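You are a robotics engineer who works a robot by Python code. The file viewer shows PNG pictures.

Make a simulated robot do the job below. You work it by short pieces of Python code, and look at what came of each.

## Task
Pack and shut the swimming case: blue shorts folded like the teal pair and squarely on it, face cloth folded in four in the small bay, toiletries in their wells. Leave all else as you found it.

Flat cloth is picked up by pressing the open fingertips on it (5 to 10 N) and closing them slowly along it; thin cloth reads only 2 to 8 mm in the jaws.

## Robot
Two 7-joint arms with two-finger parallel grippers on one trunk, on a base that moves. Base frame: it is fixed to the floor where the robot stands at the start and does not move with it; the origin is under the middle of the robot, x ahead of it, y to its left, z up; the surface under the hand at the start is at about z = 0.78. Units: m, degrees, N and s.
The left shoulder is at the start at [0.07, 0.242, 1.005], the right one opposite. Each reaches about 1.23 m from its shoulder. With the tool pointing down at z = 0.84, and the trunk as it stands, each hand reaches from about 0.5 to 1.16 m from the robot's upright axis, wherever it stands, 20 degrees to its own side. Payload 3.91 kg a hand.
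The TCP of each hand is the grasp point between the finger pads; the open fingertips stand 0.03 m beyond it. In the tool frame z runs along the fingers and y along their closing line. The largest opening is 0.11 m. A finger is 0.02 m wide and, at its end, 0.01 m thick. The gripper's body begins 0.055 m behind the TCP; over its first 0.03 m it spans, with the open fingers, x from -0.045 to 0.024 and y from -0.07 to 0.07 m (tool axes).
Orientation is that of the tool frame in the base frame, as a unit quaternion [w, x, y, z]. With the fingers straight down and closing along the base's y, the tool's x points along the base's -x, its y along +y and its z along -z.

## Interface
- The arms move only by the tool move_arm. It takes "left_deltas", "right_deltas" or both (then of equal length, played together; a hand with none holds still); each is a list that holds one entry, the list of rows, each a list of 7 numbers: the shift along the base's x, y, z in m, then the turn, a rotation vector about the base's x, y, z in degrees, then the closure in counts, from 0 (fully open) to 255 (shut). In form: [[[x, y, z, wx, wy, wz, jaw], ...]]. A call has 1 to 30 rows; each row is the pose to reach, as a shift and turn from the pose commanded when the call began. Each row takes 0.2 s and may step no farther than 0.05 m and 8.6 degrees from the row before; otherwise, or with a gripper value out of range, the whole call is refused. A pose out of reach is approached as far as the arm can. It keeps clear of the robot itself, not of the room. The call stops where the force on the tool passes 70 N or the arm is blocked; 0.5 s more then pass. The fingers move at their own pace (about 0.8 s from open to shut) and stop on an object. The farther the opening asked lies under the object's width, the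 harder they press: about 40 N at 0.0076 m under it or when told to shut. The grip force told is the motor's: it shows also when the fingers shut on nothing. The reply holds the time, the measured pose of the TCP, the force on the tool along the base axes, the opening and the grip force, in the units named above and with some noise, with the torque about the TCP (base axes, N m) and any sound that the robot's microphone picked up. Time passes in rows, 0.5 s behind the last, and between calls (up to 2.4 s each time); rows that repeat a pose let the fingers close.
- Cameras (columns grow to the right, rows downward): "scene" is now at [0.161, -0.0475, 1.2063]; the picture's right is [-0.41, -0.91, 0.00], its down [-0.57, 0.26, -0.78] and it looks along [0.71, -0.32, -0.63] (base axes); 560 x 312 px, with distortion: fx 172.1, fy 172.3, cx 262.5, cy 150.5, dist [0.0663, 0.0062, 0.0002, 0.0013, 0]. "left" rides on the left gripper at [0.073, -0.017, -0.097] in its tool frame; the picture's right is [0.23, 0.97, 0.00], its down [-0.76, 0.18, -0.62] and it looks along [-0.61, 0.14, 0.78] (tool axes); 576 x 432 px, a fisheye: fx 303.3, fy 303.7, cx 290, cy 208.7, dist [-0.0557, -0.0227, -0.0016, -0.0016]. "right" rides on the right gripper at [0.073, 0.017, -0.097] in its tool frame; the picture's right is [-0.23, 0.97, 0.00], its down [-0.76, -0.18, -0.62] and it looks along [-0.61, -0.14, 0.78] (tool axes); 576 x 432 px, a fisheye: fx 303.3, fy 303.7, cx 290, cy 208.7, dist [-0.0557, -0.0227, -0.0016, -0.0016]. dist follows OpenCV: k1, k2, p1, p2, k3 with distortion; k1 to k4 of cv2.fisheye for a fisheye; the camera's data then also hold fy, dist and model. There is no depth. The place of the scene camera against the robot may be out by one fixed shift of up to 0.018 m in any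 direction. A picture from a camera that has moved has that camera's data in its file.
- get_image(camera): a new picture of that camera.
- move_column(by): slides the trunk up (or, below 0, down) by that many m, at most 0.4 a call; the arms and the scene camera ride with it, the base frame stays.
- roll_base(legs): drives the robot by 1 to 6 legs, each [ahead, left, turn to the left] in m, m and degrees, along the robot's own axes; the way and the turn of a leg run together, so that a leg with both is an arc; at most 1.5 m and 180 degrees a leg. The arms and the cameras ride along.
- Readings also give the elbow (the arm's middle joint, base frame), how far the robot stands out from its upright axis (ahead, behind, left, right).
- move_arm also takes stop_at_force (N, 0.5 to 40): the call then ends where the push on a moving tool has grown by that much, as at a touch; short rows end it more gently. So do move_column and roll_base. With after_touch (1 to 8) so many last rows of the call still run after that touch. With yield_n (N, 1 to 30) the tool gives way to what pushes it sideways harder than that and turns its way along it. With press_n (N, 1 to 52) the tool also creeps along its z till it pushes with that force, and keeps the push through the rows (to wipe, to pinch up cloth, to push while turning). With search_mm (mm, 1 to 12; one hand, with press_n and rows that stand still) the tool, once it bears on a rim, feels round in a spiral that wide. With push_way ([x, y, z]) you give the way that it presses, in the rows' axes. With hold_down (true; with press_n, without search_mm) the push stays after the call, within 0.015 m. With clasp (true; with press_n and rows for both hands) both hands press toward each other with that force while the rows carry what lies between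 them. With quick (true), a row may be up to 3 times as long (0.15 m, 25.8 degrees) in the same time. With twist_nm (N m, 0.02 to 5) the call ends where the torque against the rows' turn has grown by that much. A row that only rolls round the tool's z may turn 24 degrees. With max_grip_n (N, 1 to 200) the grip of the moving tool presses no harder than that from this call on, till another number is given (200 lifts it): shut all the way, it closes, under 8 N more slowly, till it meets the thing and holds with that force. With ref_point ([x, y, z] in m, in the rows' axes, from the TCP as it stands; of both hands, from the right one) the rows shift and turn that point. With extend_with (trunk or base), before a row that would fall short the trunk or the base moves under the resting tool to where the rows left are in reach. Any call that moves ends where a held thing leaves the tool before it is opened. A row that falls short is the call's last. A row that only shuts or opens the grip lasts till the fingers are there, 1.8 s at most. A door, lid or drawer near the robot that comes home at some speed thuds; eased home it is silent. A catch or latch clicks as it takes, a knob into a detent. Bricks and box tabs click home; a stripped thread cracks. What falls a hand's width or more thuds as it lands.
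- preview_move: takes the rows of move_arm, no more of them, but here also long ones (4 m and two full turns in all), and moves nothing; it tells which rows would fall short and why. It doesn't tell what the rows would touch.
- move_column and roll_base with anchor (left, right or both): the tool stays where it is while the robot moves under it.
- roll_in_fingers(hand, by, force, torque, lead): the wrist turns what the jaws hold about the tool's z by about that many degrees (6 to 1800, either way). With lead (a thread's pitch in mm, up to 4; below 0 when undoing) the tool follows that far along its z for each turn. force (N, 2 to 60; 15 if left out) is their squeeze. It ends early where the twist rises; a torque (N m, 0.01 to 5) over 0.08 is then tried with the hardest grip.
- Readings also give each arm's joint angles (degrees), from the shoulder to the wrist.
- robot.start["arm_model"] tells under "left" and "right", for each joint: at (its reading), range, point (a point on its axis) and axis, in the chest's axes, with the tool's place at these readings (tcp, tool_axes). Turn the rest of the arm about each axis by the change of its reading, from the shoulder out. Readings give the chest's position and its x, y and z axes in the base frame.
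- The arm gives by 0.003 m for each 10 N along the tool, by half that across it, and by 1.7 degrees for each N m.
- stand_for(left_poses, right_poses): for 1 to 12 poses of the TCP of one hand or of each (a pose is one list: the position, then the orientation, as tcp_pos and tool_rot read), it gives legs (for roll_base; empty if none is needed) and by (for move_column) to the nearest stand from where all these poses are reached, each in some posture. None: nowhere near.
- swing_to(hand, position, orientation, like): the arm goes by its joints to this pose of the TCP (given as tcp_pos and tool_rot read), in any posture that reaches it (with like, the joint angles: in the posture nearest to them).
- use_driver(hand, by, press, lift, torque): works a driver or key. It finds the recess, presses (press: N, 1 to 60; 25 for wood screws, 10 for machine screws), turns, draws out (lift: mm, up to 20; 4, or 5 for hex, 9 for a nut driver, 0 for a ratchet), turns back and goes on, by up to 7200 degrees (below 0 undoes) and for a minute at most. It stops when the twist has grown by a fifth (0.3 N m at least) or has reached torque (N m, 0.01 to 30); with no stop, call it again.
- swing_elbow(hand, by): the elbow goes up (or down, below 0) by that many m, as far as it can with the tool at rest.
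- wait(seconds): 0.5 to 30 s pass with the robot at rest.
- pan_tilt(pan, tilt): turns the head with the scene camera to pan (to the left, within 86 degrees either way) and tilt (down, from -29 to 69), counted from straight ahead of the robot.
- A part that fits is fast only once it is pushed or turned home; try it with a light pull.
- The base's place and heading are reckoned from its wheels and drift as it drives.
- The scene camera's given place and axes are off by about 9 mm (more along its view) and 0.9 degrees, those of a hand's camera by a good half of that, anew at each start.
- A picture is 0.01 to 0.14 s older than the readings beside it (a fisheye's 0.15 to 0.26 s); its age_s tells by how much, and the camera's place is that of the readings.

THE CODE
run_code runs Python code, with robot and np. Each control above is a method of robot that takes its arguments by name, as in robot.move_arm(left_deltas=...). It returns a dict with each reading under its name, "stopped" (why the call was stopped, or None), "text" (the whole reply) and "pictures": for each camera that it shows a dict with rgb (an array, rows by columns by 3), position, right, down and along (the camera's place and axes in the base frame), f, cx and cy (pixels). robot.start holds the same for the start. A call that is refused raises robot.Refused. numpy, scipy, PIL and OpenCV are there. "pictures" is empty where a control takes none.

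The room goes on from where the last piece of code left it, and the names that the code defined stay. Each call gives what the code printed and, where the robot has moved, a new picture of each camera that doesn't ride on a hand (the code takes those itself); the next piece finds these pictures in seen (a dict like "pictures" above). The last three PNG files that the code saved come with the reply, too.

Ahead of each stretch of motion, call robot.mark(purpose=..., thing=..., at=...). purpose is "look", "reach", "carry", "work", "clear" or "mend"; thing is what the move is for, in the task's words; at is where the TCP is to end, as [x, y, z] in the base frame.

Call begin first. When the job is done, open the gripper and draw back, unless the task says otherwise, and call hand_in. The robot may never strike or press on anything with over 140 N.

Request:
begin()

```text
The code runs in /workdir/runs/start0.
time_s: 0.0
left_tcp_pos: [0.7376, 0.1311, 0.9537]
left_tool_rot: [-0.001, 0.001, 1.0, 0.001]
left_wrist_force: [-0.7, 0.2, -0.1]
left_moment: [0.01, -0.02, 0.02]
left_gripper_width: 0.1102
left_grip_force: 0.1
left_joint angles: [78.9, 36.1, -59.3, 106.6, 87.4, -115.3, 67.4]
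left_elbow: [0.5186, 0.5353, 0.9379]
right_tcp_pos: [0.5619, -0.4179, 1.0336]
right_tool_rot: [-0.002, 0.0, 1.0, 0.0]
right_wrist_force: [0.0, -0.3, 0.2]
right_moment: [0.01, 0.04, -0.02]
right_gripper_width: 0.1102
right_grip_force: 0.1
right_joint angles: [83.8, 73.4, -54.5, 123.5, -74.6, 115.2, -127.0]
right_elbow: [0.2562, -0.7508, 1.0098]
trunk travel left (down, up): [-0.45, 0.49]
robot x, y, heading: [0.0028, 0.0004, -0.1]
stands out: [0.797, 0.27, 0.628, 0.846]
chest position: [0.0087, -0.0029, 1.0054]
chest axes: [[1.0, 0.0, -0.0086], [0.0, 1.0, 0.0021], [0.0086, -0.0021, 1.0]]
head pan, tilt: [-24.1, 38.3]
at 0 s; pictures: scene
```

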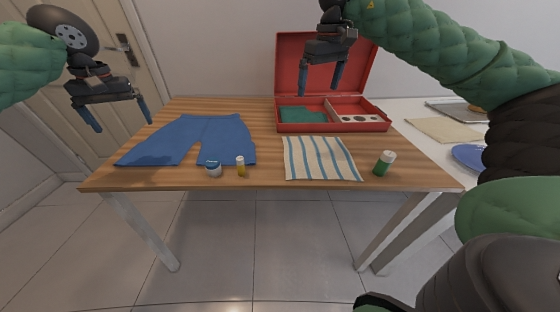

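```python
import numpy as np, cv2, json
from PIL import Image
print(robot.start.keys())
for k,v in robot.start.items():
    if k not in ('pictures',): print(k, v)
P={}
for c in ('scene','left','right'):
    r=robot.get_image(camera=c)
    print(r.keys())
    p=r['pictures'][c]; P[c]=p
    print({k:v for k,v in p.items() if k!='rgb'})
    im=Image.fromarray(p['rgb']); 
    if c=='scene': im=im.resize((im.width*3,im.height*3),Image.LANCZOS)
    else: im=im.resize((im.width*2,im.height*2),Image.LANCZOS)
    im.save(c+'.png')
```

```text
dict_keys(['stopped', 'text', 'time_s', 'left_tcp_pos', 'left_tool_rot', 'left_wrist_force', 'left_moment', 'left_gripper_width', 'left_grip_force', 'left_joint angles', 'left_elbow', 'right_tcp_pos', 'right_tool_rot', 'right_wrist_force', 'right_moment', 'right_gripper_width', 'right_grip_force', 'right_joint angles', 'right_elbow', 'trunk travel left (down, up)', 'robot x, y, heading', 'stands out', 'chest position', 'chest axes', 'head pan, tilt', 'pictures', 'arm_model'])
stopped None
text time_s: 0.0
left_tcp_pos: [0.7376, 0.1311, 0.9537]
left_tool_rot: [-0.001, 0.001, 1.0, 0.001]
left_wrist_force: [-0.7, 0.2, -0.1]
left_moment: [0.01, -0.02, 0.02]
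left_gripper_width: 0.1102
left_grip_force: 0.1
left_joint angles: [78.9, 36.1, -59.3, 106.6, 87.4, -115.3, 67.4]
left_elbow: [0.5186, 0.5353, 0.9379]
right_tcp_pos: [0.5619, -0.4179, 1.0336]
right_tool_rot: [-0.002, 0.0, 1.0, 0.0]
right_wrist_force: [0.0, -0.3, 0.2]
right_moment: [0.01, 0.04, -0.02]
right_gripper_width: 0.1102
right_grip_force: 0.1
right_joint angles: [83.8, 73.4, -54.5, 123.5, -74.6, 115.2, -127.0]
right_elbow: [0.2562, -0.7508, 1.0098]
trunk travel left (down, up): [-0.45, 0.49]
robot x, y, heading: [0.0028, 0.0004, -0.1]
stands out: [0.797, 0.27, 0.628, 0.846]
chest position: [0.0087, -0.0029, 1.0054]
chest axes: [[1.0, 0.0, -0.0086], [0.0, 1.0, 0.0021], [0.0086, -0.0021, 1.0]]
head pan, tilt: [-24.1, 38.3]
time_s 0.0
left_tcp_pos [0.7376, 0.1311, 0.9537]
left_tool_rot [-0.001, 0.001, 1.0, 0.001]
left_wrist_force [-0.7, 0.2, -0.1]
left_moment [0.01, -0.02, 0.02]
left_gripper_width 0.1102
left_grip_force 0.1
left_joint angles [78.9, 36.1, -59.3, 106.6, 87.4, -115.3, 67.4]
left_elbow [0.5186, 0.5353, 0.9379]
right_tcp_pos [0.5619, -0.4179, 1.0336]
right_tool_rot [-0.002, 0.0, 1.0, 0.0]
right_wrist_force [0.0, -0.3, 0.2]
right_moment [0.01, 0.04, -0.02]
right_gripper_width 0.1102
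right_grip_force 0.1
right_joint angles [83.8, 73.4, -54.5, 123.5, -74.6, 115.2, -127.0]
right_elbow [0.2562, -0.7508, 1.0098]
trunk travel left (down, up) [-0.45, 0.49]
robot x, y, heading [0.0028, 0.0004, -0.1]
stands out [0.797, 0.27, 0.628, 0.846]
chest position [0.0087, -0.0029, 1.0054]
chest axes [[1.0, 0.0, -0.0086], [0.0, 1.0, 0.0021], [0.0086, -0.0021, 1.0]]
head pan, tilt [-24.1, 38.3]
arm_model {'left': {'at': [78.9, 36.14, -59.29, 106.64, 87.45, -115.33, 67.41], 'range': [[-66.0, 170.0], [-23.0, 147.0], [-147.0, 147.0], [2.0, 144.0], [-164.0, 164.0], [-115.0, 115.0], [-172.0, 172.0]], 'point': [[0.0614, 0.1579, 0.0009], [0.0614, 0.2446, 0.0008], [0.1902, 0.3402, -0.0236], [0.5126, 0.5376, -0.0651], [0.6015, 0.4181, 0.0035], [0.7171, 0.1353, 0.1515], [0.718, 0.1351, 0.0965]], 'axis': [[0.0, -1.0, 0.0021], [0.1842, 0.002, 0.9829], [-0.7937, -0.5895, 0.15], [0.1377, -0.4143, -0.8997], [-0.3404, 0.8332, -0.4358], [-0.9231, -0.3843, -0.0138], [-0.0161, 0.0028, 0.9999]], 'slides': [False, False, False, False, False, False, False], 'tcp': [0.7201, 0.1348, -0.0385], 'tool_axes': [[-0.9999, -0.0002, -0.0161], [-0.0001, 1.0, -0.0028], [0.0161, -0.0028, -0.9999]]}, 'right': {'at': [83.83, 73.35, -54.45, 123.46, -74.58, 115.23, -127.04], 'range': [[-66.0, 170.0], [-23.0, 147.0], [-147.0, 147.0], [2.0, 144.0], [-164.0, 164.0], [-115.0, 115.0], [-172.0, 172.0]], 'point': [[0.0614, -0.1538, 0.0016], [0.0614, -0.2404, 0.0018], [0.1076, -0.3959, -0.0025], [0.2465, -0.7499, 0.0061], [0.3583, -0.6592, 0.0846], [0.541, -0.4136, 0.2314], [0.5419, -0.4138, 0.1764]], 'axis': [[0.0, -1.0, 0.0021], [-0.099, -0.002, -0.9951], [0.2851, -0.9581, -0.0264], [-0.4737, -0.1648, 0.8652], [0.5381, 0.7236, 0.4324], [-0.7981, 0.6024, -0.0149], [0.016, -0.0035, -0.9999]], 'slides': [False, False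, False, False, False, False, False], 'tcp': [0.544, -0.4142, 0.0414], 'tool_axes': [[-0.9999, 0.0, -0.016], [0.0, 1.0, -0.0035], [0.016, -0.0035, -0.9999]]}}
dict_keys(['stopped', 'text', 'taken', 'pictures'])
{'position': array([ 0.161 , -0.0475,  1.2063]), 'right': array([-0.4086, -0.9127,  0.0016]), 'down': array([-0.573 ,  0.2551, -0.7789]), 'along': array([ 0.7105, -0.3192, -0.6272]), 'f': 172.1, 'cx': 262.5, 'cy': 150.5, 'fy': 172.3, 'dist': array([0.0663, 0.0062, 0.0002, 0.0013, 0.    ]), 'model': 'radial', 'age_s': 0.119}
dict_keys(['stopped', 'text', 'taken', 'pictures'])
{'position': array([0.6635, 0.1145, 1.0511]), 'right': array([-2.281e-01,  9.736e-01,  7.000e-04]), 'down': array([0.7623, 0.1781, 0.6222]), 'along': array([ 0.6057,  0.1425, -0.7829]), 'f': 303.3, 'cx': 290.0, 'cy': 208.7, 'fy': 303.7, 'dist': array([-0.0557, -0.0227, -0.0016, -0.0016]), 'model': 'fisheye', 'age_s': 0.172}
dict_keys(['stopped', 'text', 'taken', 'pictures'])
{'position': array([ 0.4878, -0.4024,  1.1301]), 'right': array([0.2271, 0.9738, 0.0015]), 'down': array([ 0.7624, -0.1788,  0.6219]), 'along': array([ 0.6059, -0.1401, -0.7831]), 'f': 303.3, 'cx': 290.0, 'cy': 208.7, 'fy': 303.7, 'dist': array([-0.0557, -0.0227, -0.0016, -0.0016]), 'model': 'fisheye', 'age_s': 0.237}
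at 0 s; pictures: scene.png, left.png, right.png
```

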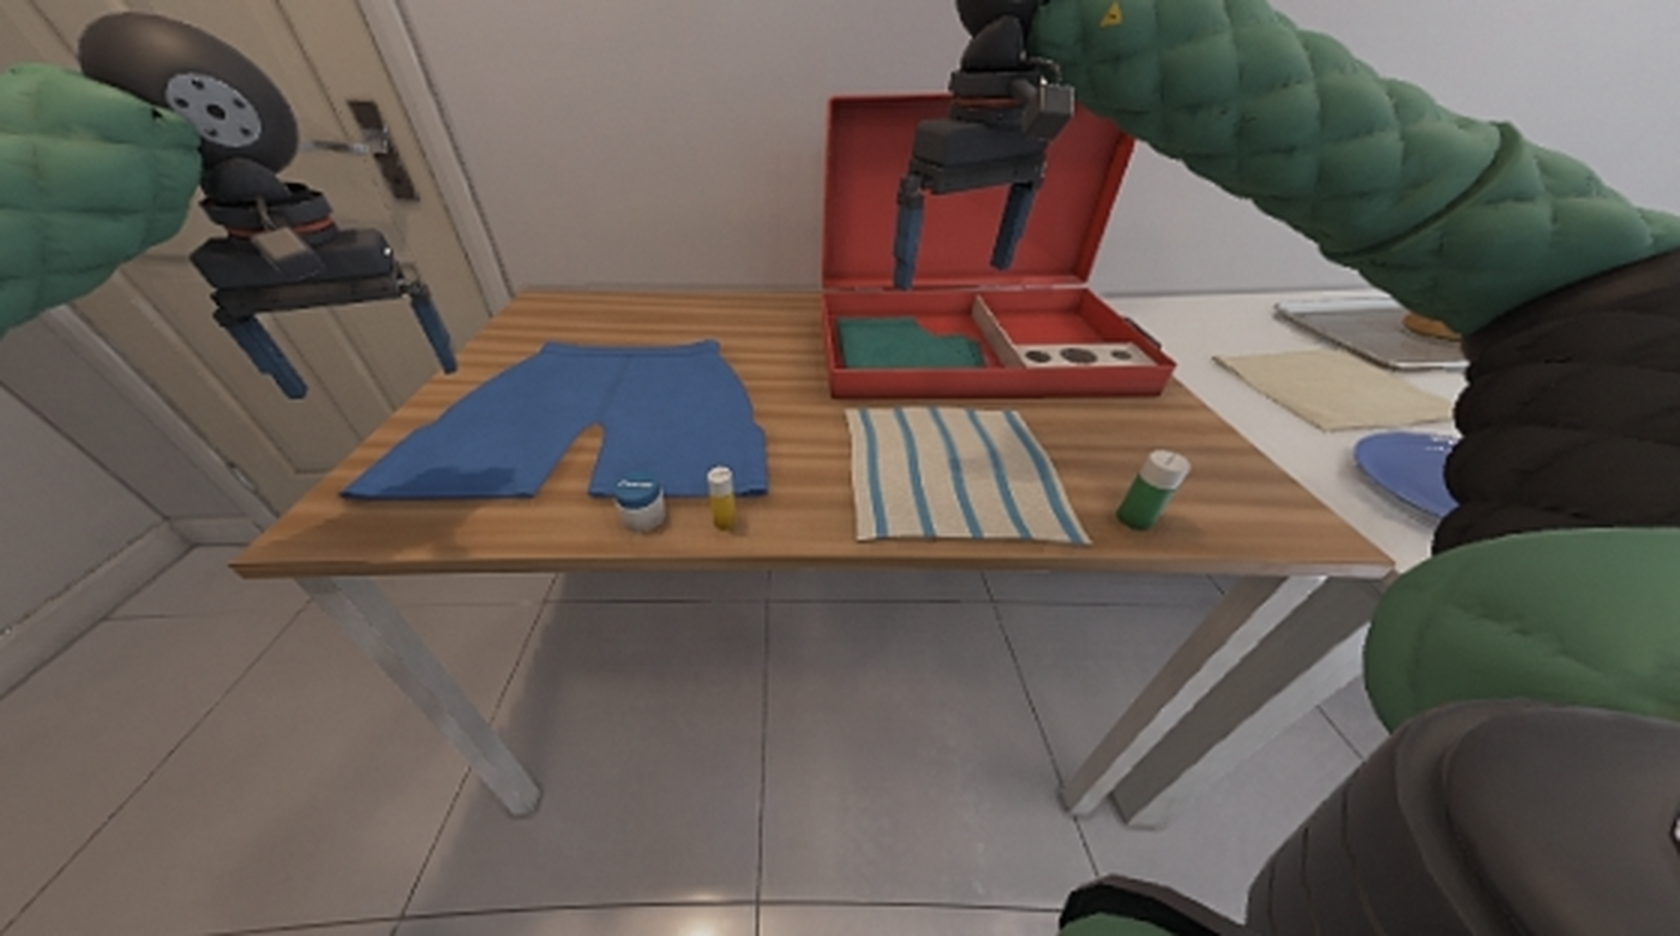

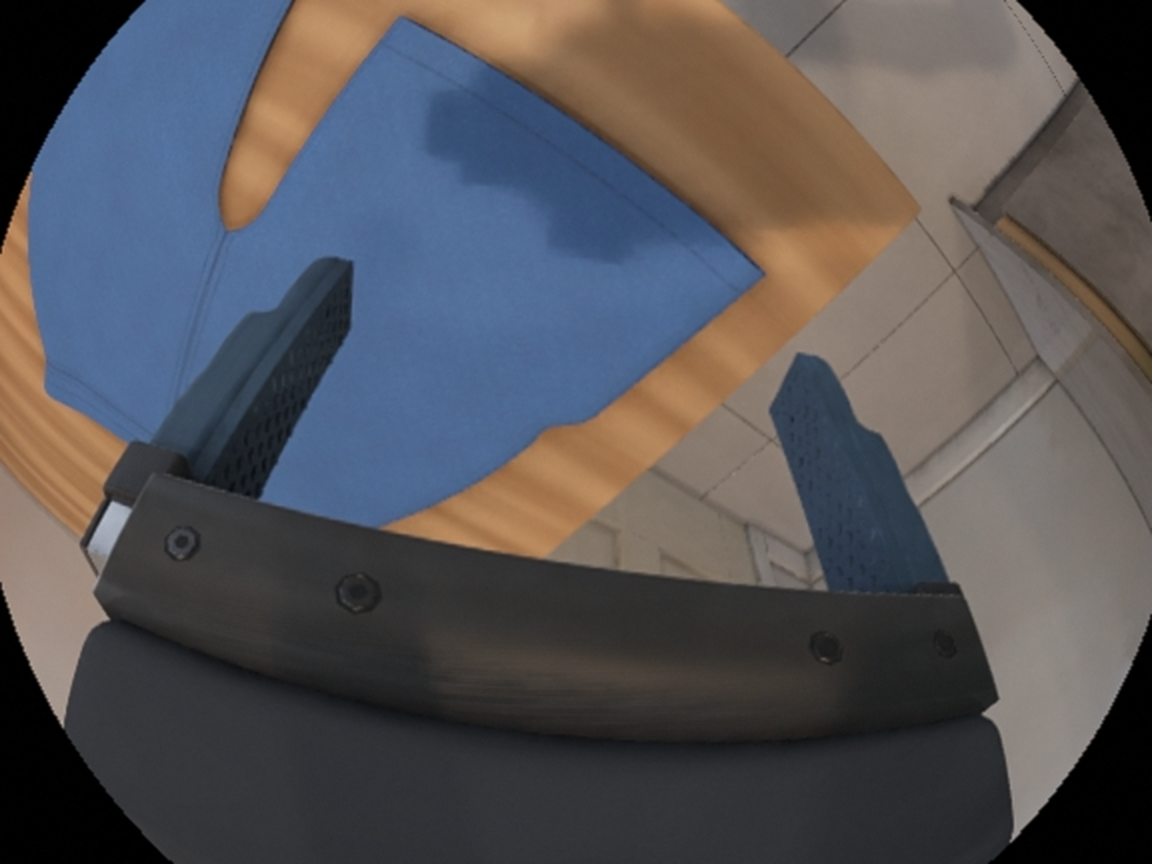

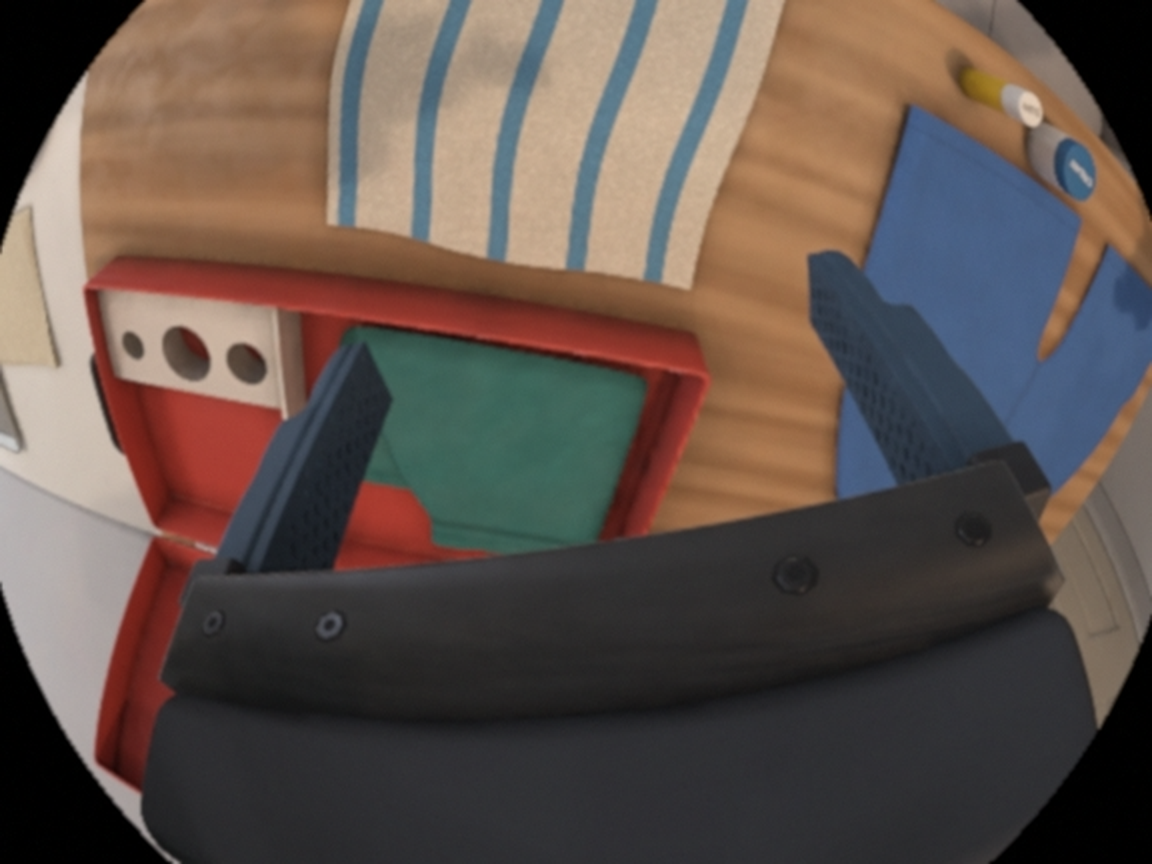

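```python
from scipy.spatial.transform import Rotation as Rot
from PIL import ImageDraw
def K(p): return np.array([[p['f'],0,p['cx']],[0,p.get('fy',p['f']),p['cy']],[0,0,1.]])
def Rm(p):
    M=np.array([p['right'],p['down'],p['along']],float)
    u,s,vt=np.linalg.svd(M); return u@vt
def proj(p,X):
    X=np.asarray(X,float); sh=X.shape[:-1]; X=X.reshape(-1,3)
    c=(X-p['position'])@Rm(p).T
    d=np.array(p['dist'],float)
    if p['model']=='fisheye':
        r=np.hypot(c[:,0],c[:,1]); th=np.arctan2(r,c[:,2])
        thd=th*(1+d[0]*th**2+d[1]*th**4+d[2]*th**6+d[3]*th**8)
        s=thd/np.maximum(r,1e-9); x=c[:,0]*s; y=c[:,1]*s; bad=th>1.35
    else:
        bad=c[:,2]<0.02; z=np.maximum(c[:,2],0.02)
        a=c[:,0]/z;b=c[:,1]/z; r2=a*a+b*b; k=1+d[0]*r2+d[1]*r2**2+d[4]*r2**3
        x=a*k+2*d[2]*a*b+d[3]*(r2+2*a*a); y=b*k+d[2]*(r2+2*b*b)+2*d[3]*a*b
    u=x*p['f']+p['cx']; v=y*p.get('fy',p['f'])+p['cy']
    u[bad]=-1e4; v[bad]=-1e4
    return np.stack([u,v],-1).reshape(*sh,2)
def ray(p,uv):
    uv=np.array(uv,float).reshape(-1,1,2)
    if p['model']=='fisheye': n=cv2.fisheye.undistortPoints(uv,K(p),np.array(p['dist'],float))
    else: n=cv2.undistortPointsIter(uv,K(p),np.array(p['dist'],float),None,None,(cv2.TERM_CRITERIA_COUNT|cv2.TERM_CRITERIA_EPS,100,1e-9))
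    n=n.reshape(-1,2); d=np.c_[n,np.ones(len(n))]@Rm(p)
    return d/np.linalg.norm(d,axis=1,keepdims=True)
def hit(p,uv,z):
    d=ray(p,uv); t=(z-p['position'][2])/d[:,2]
    return p['position']+d*t[:,None]
def tri(obs):
    A=np.zeros((3,3));b=np.zeros(3);L=[]
    for p,uv in obs:
        d=ray(p,[uv])[0]; M=np.eye(3)-np.outer(d,d); A+=M;b+=M@p['position'];L.append((M,p['position']))
    X=np.linalg.solve(A,b); return X,[round(float(np.linalg.norm(M@(X-o))),4) for M,o in L]
TH=np.radians(-24.0)
def axes():
    return np.array([np.cos(TH),np.sin(TH),0]),np.array([-np.sin(TH),np.cos(TH),0])
def W(u,v,z=0.78):
    a,b=axes(); return a*u+b*v+np.array([0,0,z])
def T(X):
    a,b=axes(); X=np.asarray(X,float); return np.stack([X@a,X@b,X[...,2]],-1)
def ortho(p,u0,u1,v0,v1,z=0.78,res=0.001,name=None,grid=0.05,pts=None):
    # up = +u, left = +v
    us=np.arange(u1,u0,-res); vs=np.arange(v1,v0,-res)
    U,V=np.meshgrid(us,vs,indexing='ij'); a,b=axes()
    X=U[...,None]*a+V[...,None]*b+np.array([0,0,z])
    uv=proj(p,X).astype(np.float32)
    im=cv2.remap(p['rgb'],uv[...,0],uv[...,1],cv2.INTER_CUBIC)
    I=Image.fromarray(im); 
    if grid:
        D=ImageDraw.Draw(I,'RGBA')
        for u in np.arange(np.ceil(u0/grid)*grid,u1,grid):
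            y=(u1-u)/res; D.line([(0,y),(I.width,y)],fill=(255,255,255,60)); D.text((2,y),'%.2f'%u,fill=(255,255,0,255))
        for v in np.arange(np.ceil(v0/grid)*grid,v1,grid):
            x=(v1-v)/res; D.line([(x,0),(x,I.height)],fill=(255,255,255,60)); D.text((x+2,2),'%.2f'%v,fill=(255,255,0,255))
        if pts is not None:
            for q in pts:
                x=(v1-q[1])/res;y=(u1-q[0])/res; D.ellipse([x-3,y-3,x+3,y+3],outline=(255,0,255,255))
    if name: I.save(name)
    return I
np.set_printoptions(precision=4,suppress=True,linewidth=150)
print(T(hit(P['scene'],np.array([(232,566),(1395,568),(520,291)])/3-1/3,0.78)))
ortho(P['scene'],0.35,1.25,-0.75,0.75,name='o1.png')
ortho(P['right'],0.35,1.25,-0.75,0.75,name='o2.png')
ortho(P['left'],0.35,1.25,-0.75,0.75,name='o3.png')
```

```text
[[ 0.5196  0.5644  0.78  ]
 [ 0.5186 -0.5634  0.78  ]
 [ 1.2284  0.5756  0.78  ]]
at 0 s; pictures: o1.png, o2.png, o3.png
```

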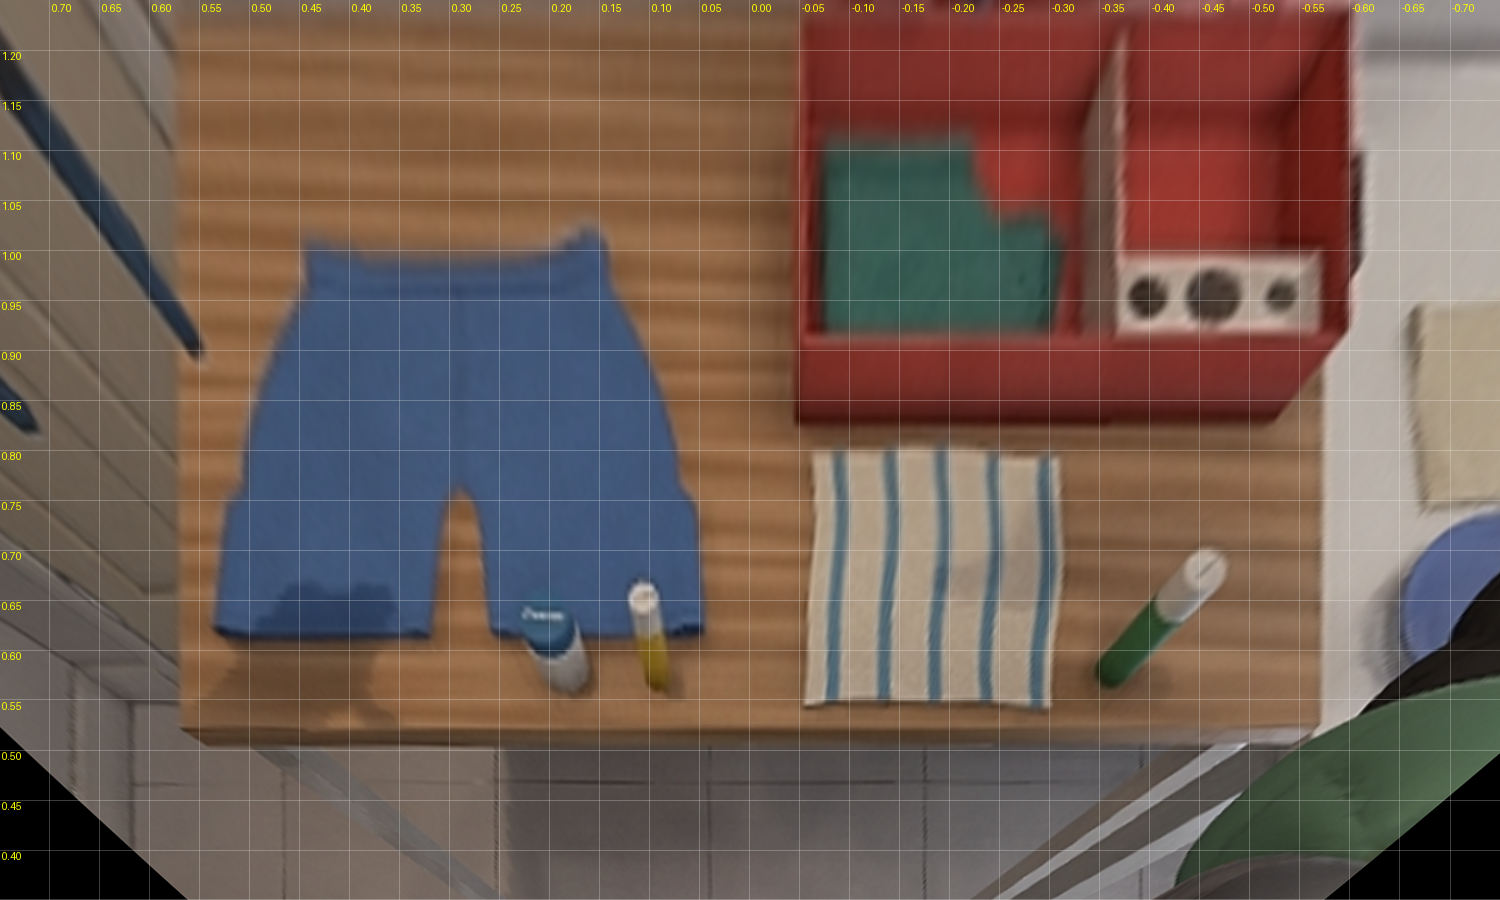

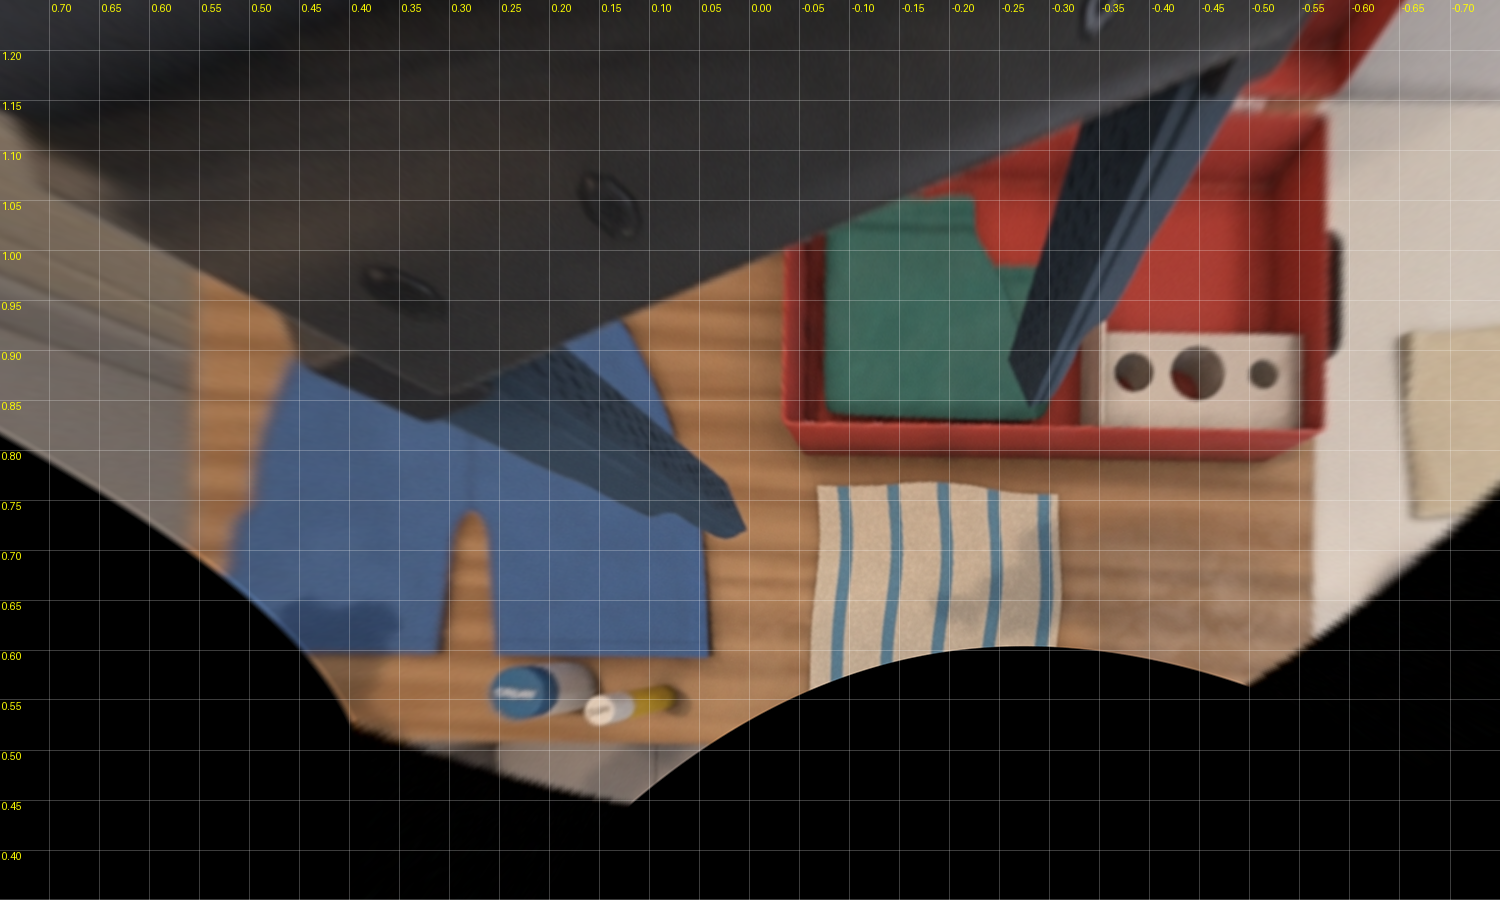

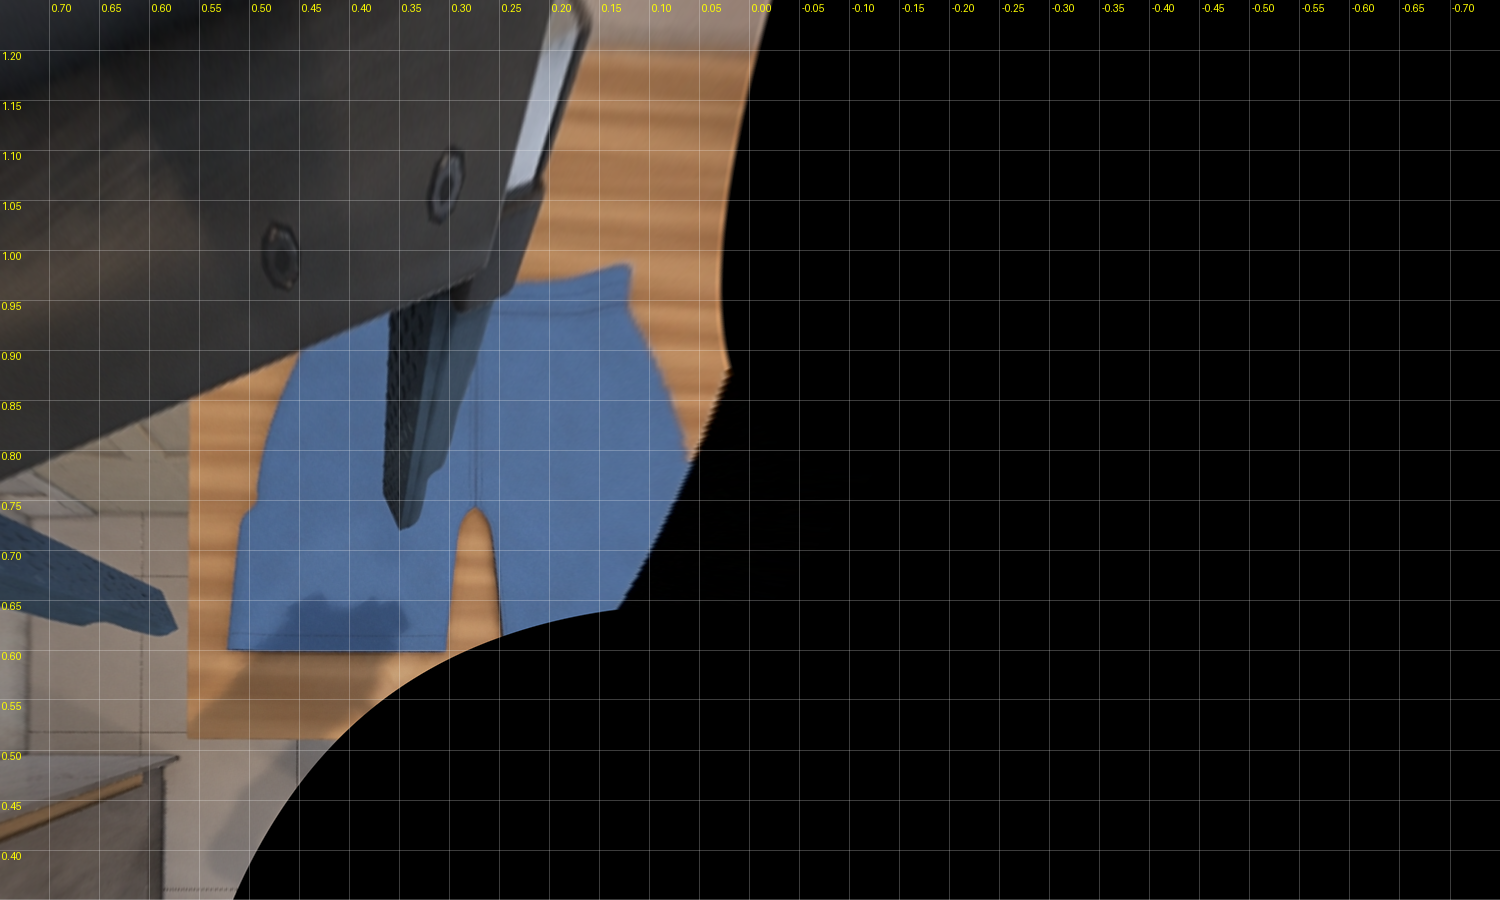

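```python
def grab(c,n=6):
    ps=[robot.get_image(camera=c)['pictures'][c] for _ in range(n)]
    p=dict(ps[-1]); p['rgb']=np.mean([q['rgb'].astype(np.float32) for q in ps],0).round().astype(np.uint8); return p
def crop(p,x0,y0,x1,y1,s,name,gain=1.0,gamma=1.0):
    a=p['rgb'][y0:y1,x0:x1].astype(float)/255
    a=np.clip((a*gain)**gamma,0,1)
    I=Image.fromarray((a*255).astype(np.uint8)).resize(((x1-x0)*s,(y1-y0)*s),Image.BICUBIC); I.save(name); return I
P0={c:grab(c,10) for c in ('scene','left','right')}
crop(P0['right'],140,140,360,300,6,'a.png',gain=1.7)
crop(P0['scene'],265,20,405,140,9,'b.png',gain=1.6)
print(robot.get_image(camera='scene')['text'])
```

```text
taken
at 0 s; pictures: a.png, b.png
```

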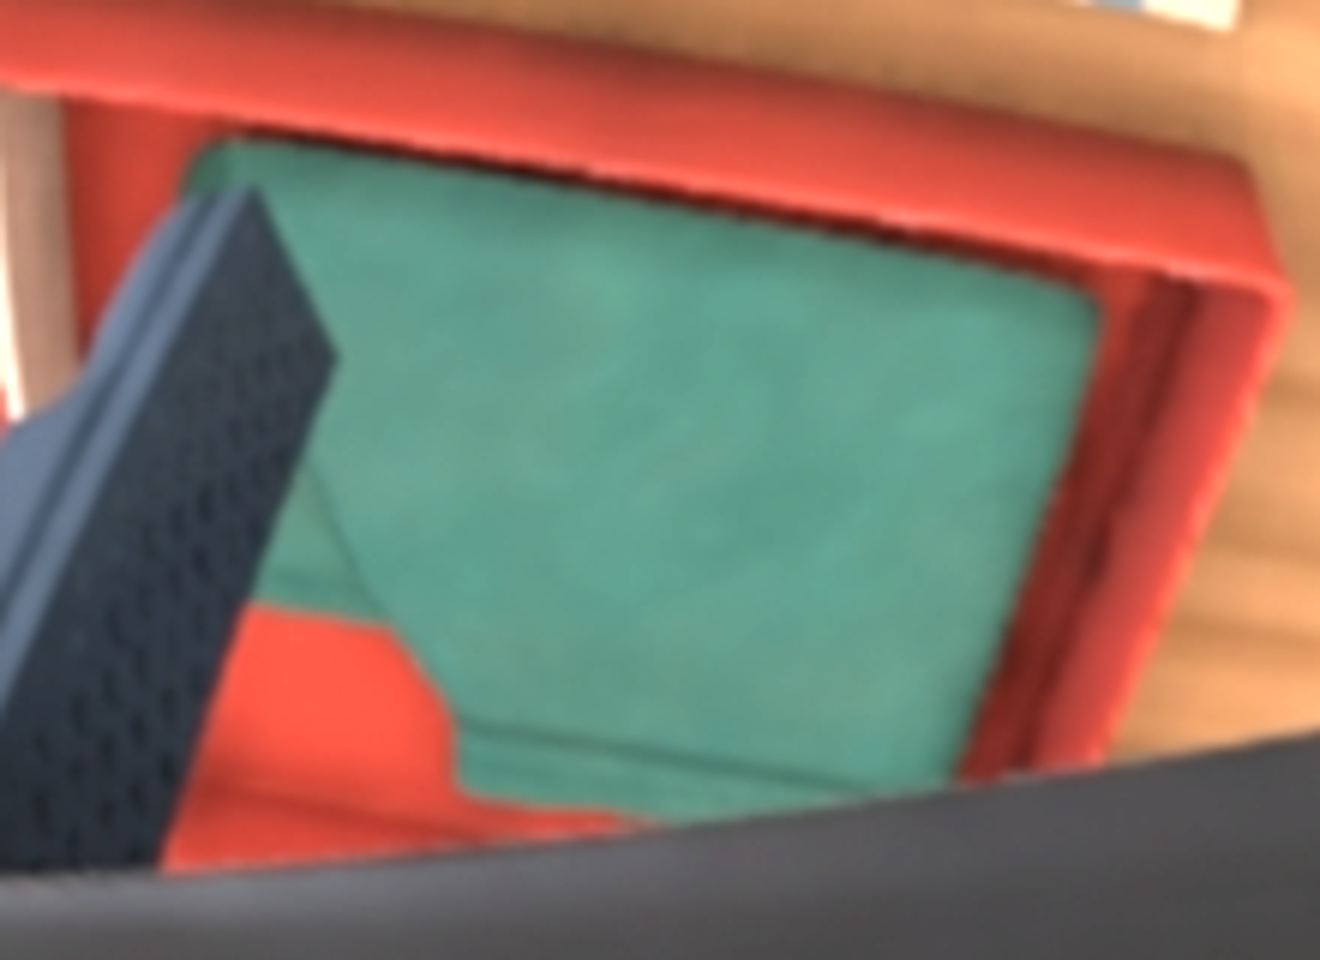

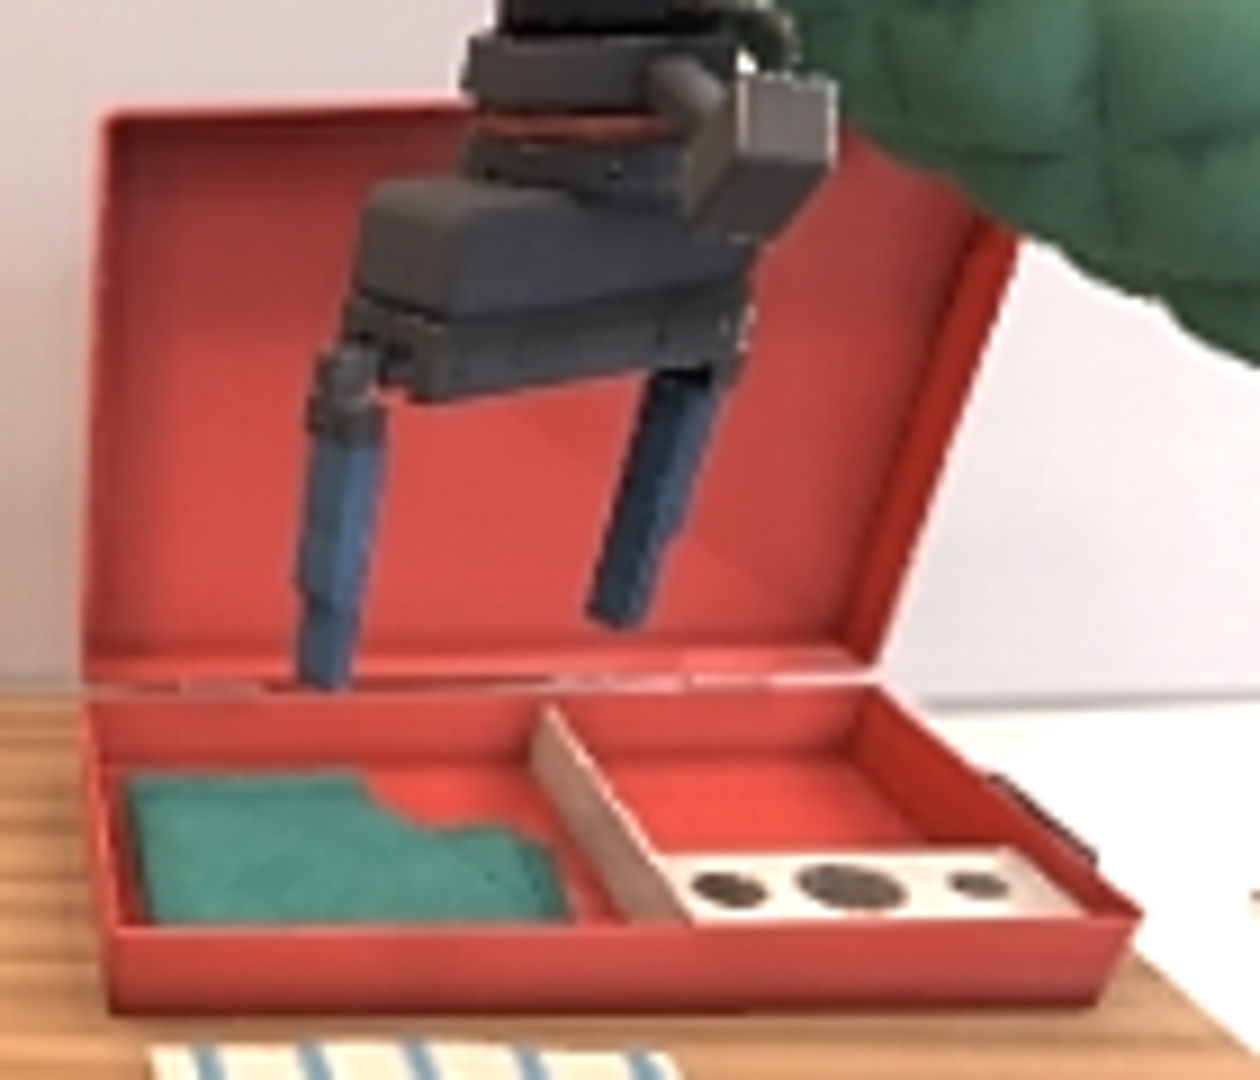

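```python
AM=robot.start['arm_model']
S=dict(robot.start)
def q2R(q): return Rot.from_quat([q[1],q[2],q[3],q[0]])
def R2q(R): q=R.as_quat(); return [float(q[3]),float(q[0]),float(q[1]),float(q[2])]
def fk(h,q,chest=None,cax=None):
    m=AM[h]; R=np.eye(3); t=np.zeros(3); pts=[]
    for i in range(7):
        pt=np.array(m['point'][i]); ax=np.array(m['axis'][i]); ax=ax/np.linalg.norm(ax)
        pts.append(R@pt+t)
        Ri=Rot.from_rotvec(ax*np.radians(q[i]-m['at'][i])).as_matrix()
        t=R@(pt-Ri@pt)+t; R=R@Ri
    pts.append(R@np.array(m['tcp'])+t); Rt=R@np.array(m['tool_axes']).T
    c=np.array(S['chest position'] if chest is None else chest); A=np.array(S['chest axes'] if cax is None else cax).T
    return np.array(pts)@A.T+c, A@Rt
print(fk('left',S['left_joint angles'])); print(fk('right',S['right_joint angles']))
DOWN=Rot.from_matrix(np.diag([-1.,1,-1]))
def Rt(yaw=0,tilt=0,tdir=0):
    # yaw against the table; tilt: fingers point toward table direction tdir (deg; 0=+u, 90=+v)
    R=Rot.from_euler('z',np.degrees(TH)+yaw,degrees=True)*DOWN
    a=TH+np.radians(tdir); d=np.array([np.cos(a),np.sin(a),0]); ax=np.cross([0,0,-1.],d)
    return Rot.from_rotvec(ax*np.radians(tilt))*R
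def cur(h): return np.array(S[h+'_tcp_pos'],float), q2R(S[h+'_tool_rot'])
def row(h,p,R,j,base=None):
    p0,R0=cur(h) if base is None else base
    return [float(x) for x in np.r_[p-p0,np.degrees((R*R0.inv()).as_rotvec()),j]]
L=[row('left',W(0.63,0.48,0.86),Rt(0),140),row('left',W(0.63,0.48,0.81),Rt(0),140),row('left',W(0.63,0.28,0.98),Rt(0,20,90),255),row('left',W(0.63,0.08,0.83),Rt(0,45,90),255)]
Rr=[row('right',W(0.94,0.39,0.9),Rt(0),140),row('right',W(0.94,0.39,0.81),Rt(0),140),row('right',W(0.94,0.28,0.91),Rt(0,20,90),255),row('right',W(0.94,0.16,0.83),Rt(0,45,90),255)]
r=robot.preview_move(left_deltas=[L],right_deltas=[Rr]); print(r)
r=robot.preview_move(left_deltas=[L[:2]],right_deltas=[Rr[:2]]); print(r)
```

```text
(array([[0.0701, 0.155 , 1.0061],
       [0.0701, 0.2417, 1.0062],
       [0.1988, 0.3373, 0.9809],
       [0.5209, 0.5345, 0.937 ],
       [0.6104, 0.4149, 1.0045],
       [0.7274, 0.1318, 1.1509],
       [0.7278, 0.1317, 1.0959],
       [0.7288, 0.1316, 0.9609]]), array([[-1.    , -0.0002,  0.008 ],
       [-0.0003,  1.    , -0.001 ],
       [-0.008 , -0.001 , -1.    ]]))
(array([[ 0.0701, -0.1567,  1.0061],
       [ 0.0701, -0.2433,  1.0062],
       [ 0.1161, -0.3988,  1.0011],
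       [ 0.2548, -0.753 ,  1.0077],
       [ 0.3674, -0.6624,  1.0853],
       [ 0.5516, -0.4171,  1.2306],
       [ 0.552 , -0.4172,  1.1756],
       [ 0.5529, -0.4173,  1.0406]]), array([[-1.    ,  0.001 ,  0.0067],
       [ 0.0011,  1.    , -0.0018],
       [-0.0067, -0.0018, -1.    ]]))
{'stopped': None, 'text': 'every row is in reach', 'every row is in reach': '', 'pictures': {}}
{'stopped': None, 'text': 'every row is in reach', 'every row is in reach': '', 'pictures': {}}
at 0 s; pictures: scene
```

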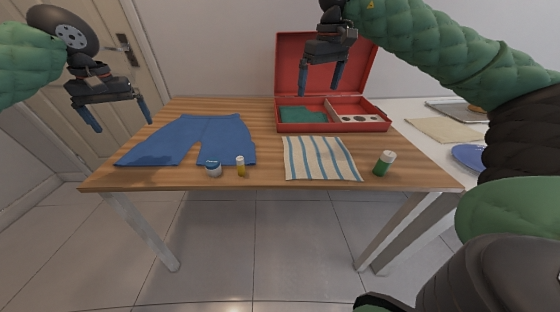

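```python
from scipy.optimize import least_squares
def ik(h,p,R,q0,chest=None,ez=None,w=0.0005):
    rng=np.array(AM[h]['range']); q0=np.clip(np.array(q0,float),rng[:,0]+.01,rng[:,1]-.01); Rm_=R.as_matrix()
    def f(q):
        pts,Rq=fk(h,q,chest)
        e=np.r_[(pts[-1]-p)*10,Rot.from_matrix(Rq@Rm_.T).as_rotvec()*2,(q-q0)*w]
        if ez is not None: e=np.r_[e,(pts[3][2]-ez)*1.0]
        return e
    s=least_squares(f,q0,bounds=(rng[:,0],rng[:,1]))
    pts,Rq=fk(h,s.x,chest)
    return s.x,pts,np.linalg.norm(pts[-1]-p),np.degrees(Rot.from_matrix(Rq@Rm_.T).magnitude())
for dz in (0,0.15,0.25):
    ch=np.array(S['chest position'])+[0,0,dz]; print('dz',dz)
    for h,poses in (('left',[(W(0.63,0.48,0.81),Rt()),(W(0.63,0.28,0.98),Rt(0,20,90)),(W(0.63,0.08,0.83),Rt(0,40,90)),(W(0.75,0.25,0.81),Rt(-90)),(W(1.0,-0.11,1.05),Rt(-90,20,0)),(W(0.83,-0.11,0.84),Rt(-90,30,0))]),
                    ('right',[(W(0.94,0.39,0.81),Rt()),(W(0.94,0.28,0.9),Rt(0,20,90)),(W(0.94,0.16,0.83),Rt(0,40,90)),(W(0.75,0.09,0.81),Rt(90)),(W(1.0,-0.27,1.05),Rt(90,20,0)),(W(0.83,-0.27,0.84),Rt(90,30,0))])):
        q=S[h+'_joint angles']
        for p,R in poses:
            q,pts,e,ea=ik(h,p,R,q,ch)
            print(h,T(p),'q',q.round(0),'elbow',T(pts[3]).round(2),'err',round(e,4),round(ea,1))
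```

```text
dz 0
left [0.63 0.48 0.81] q [  71.   41.  -66.  103.   79. -104.   34.] elbow [0.21 0.72 0.88] err 0.0 0.0
left [0.63 0.28 0.98] q [  98.   24.  -83.  107.   89. -115.   57.] elbow [0.35 0.62 1.08] err 0.0 0.0
left [0.63 0.08 0.83] q [ 100.   -2. -102.  100.   87. -115.   75.] elbow [0.47 0.42 1.09] err 0.0 0.0
left [0.75 0.25 0.81] q [ 89.  19. -90.  91.  90. -90. -42.] elbow [0.39 0.59 1.  ] err 0.0 0.0
left [ 1.   -0.11  1.05] q [106. -23. -90.  40.  91. -74. -50.] elbow [0.49 0.21 1.14] err 0.0308 8.1
left [ 0.83 -0.11  0.84] q [ 100.  -12. -101.   79.   73.  -69.  -16.] elbow [0.5  0.32 1.09] err 0.0 0.0
right [0.94 0.39 0.81] q [  84.   11.  -77.   51. -102.   96. -117.] elbow [ 0.68 -0.04  0.96] err 0.0001 0.0
right [0.94 0.28 0.9 ] q [  81.   28.  -65.   73.  -96.   88. -114.] elbow [ 0.7  -0.2   0.94] err 0.0 0.0
right [0.94 0.16 0.83] q [  66.   44.  -56.   86.  -88.   71. -122.] elbow [ 0.66 -0.36  0.86] err 0.0 0.0
right [0.75 0.09 0.81] q [ 104.   49. -108.  114.  -90.   80. -172.] elbow [ 0.66 -0.39  1.09] err 0.014 10.9
right [ 1.   -0.27  1.05] q [ 147.   63. -147.  103. -113.   67. -172.] elbow [ 0.51 -0.56  1.21] err 0.0504 42.1
right [ 0.83 -0.27  0.84] q [ 137.   79. -147.  125. -131.   74. -172.] elbow [ 0.48 -0.63  1.08] err 0.0407 23.0
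dz 0.15
left [0.63 0.48 0.81] q [ 64.  42. -72. 101.  71. -94.  32.] elbow [0.19 0.71 0.98] err 0.0 0.0
left [0.63 0.28 0.98] q [  82.   24.  -81.  109.   74. -115.   57.] elbow [0.35 0.63 1.09] err 0.0 0.0
left [0.63 0.08 0.83] q [  85.   -2. -105.   97.   73. -115.   75.] elbow [0.48 0.42 1.1 ] err 0.0 0.0
left [0.75 0.25 0.81] q [ 80.  18. -94.  88.  81. -83. -43.] elbow [0.38 0.58 1.07] err 0.0 0.0
left [ 1.   -0.11  1.05] q [ 95. -23. -90.  43.  81. -71. -47.] elbow [0.51 0.22 1.2 ] err 0.0234 6.0
left [ 0.83 -0.11  0.84] q [  85.  -12. -102.   77.   59.  -68.  -15.] elbow [0.5  0.32 1.11] err 0.0 0.0
right [0.94 0.39 0.81] q [  76.    9.  -79.   47. -106.   87. -119.] elbow [ 0.66 -0.03  1.04] err 0.0001 0.0
right [0.94 0.28 0.9 ] q [  73.   29.  -68.   73. -100.   80. -117.] elbow [ 0.69 -0.21  1.02] err 0.0 0.0
right [0.94 0.16 0.83] q [  58.   43.  -59.   83.  -90.   62. -129.] elbow [ 0.64 -0.36  0.95] err 0.0 0.0
right [0.75 0.09 0.81] q [ 114.   35. -142.  112.  -90.   49. -172.] elbow [ 0.67 -0.29  1.32] err 0.0087 7.7
right [ 1.   -0.27  1.05] q [ 135.   66. -147.  104. -122.   60. -172.] elbow [ 0.53 -0.56  1.31] err 0.0423 35.1
right [ 0.83 -0.27  0.84] q [ 121.   79. -147.  121. -143.   60. -172.] elbow [ 0.49 -0.63  1.19] err 0.0244 14.2
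dz 0.25
left [0.63 0.48 0.81] q [ 60.  40. -76.  97.  67. -87.  30.] elbow [0.18 0.7  1.04] err 0.0 0.0
left [0.63 0.28 0.98] q [  72.   24.  -80.  108.   64. -114.   55.] elbow [0.34 0.62 1.11] err 0.0 0.0
left [0.63 0.08 0.83] q [  74.   -2. -105.   92.   62. -115.   72.] elbow [0.46 0.41 1.1 ] err 0.0 0.0
left [0.75 0.25 0.81] q [ 73.  17. -94.  84.  75. -79. -45.] elbow [0.38 0.57 1.1 ] err 0.0 0.0
left [ 1.   -0.11  1.05] q [ 87. -23. -90.  43.  73. -68. -46.] elbow [0.51 0.22 1.23] err 0.023 5.8
left [ 0.83 -0.11  0.84] q [  76.  -13. -102.   72.   50.  -66.  -17.] elbow [0.49 0.31 1.12] err 0.0 0.0
right [0.94 0.39 0.81] q [  72.    6.  -81.   39. -107.   81. -123.] elbow [ 0.64 -0.    1.09] err 0.0001 0.0
right [0.94 0.28 0.9 ] q [  68.   28.  -71.   70. -101.   73. -119.] elbow [ 0.68 -0.21  1.08] err 0.0 0.0
right [0.94 0.16 0.83] q [  53.   41.  -60.   78.  -90.   56. -134.] elbow [ 0.62 -0.35  1.01] err 0.0 0.0
right [0.75 0.09 0.81] q [ 108.   30. -147.  106.  -92.   41. -172.] elbow [ 0.69 -0.24  1.37] err 0.0059 5.5
right [ 1.   -0.27  1.05] q [ 127.   66. -147.  103. -128.   53. -172.] elbow [ 0.55 -0.55  1.37] err 0.0355 30.0
right [ 0.83 -0.27  0.84] q [ 111.   76. -147.  115. -147.   50. -172.] elbow [ 0.51 -0.61  1.28] err 0.0111 7.1
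at 0 s; pictures: none, as the robot has not moved
```

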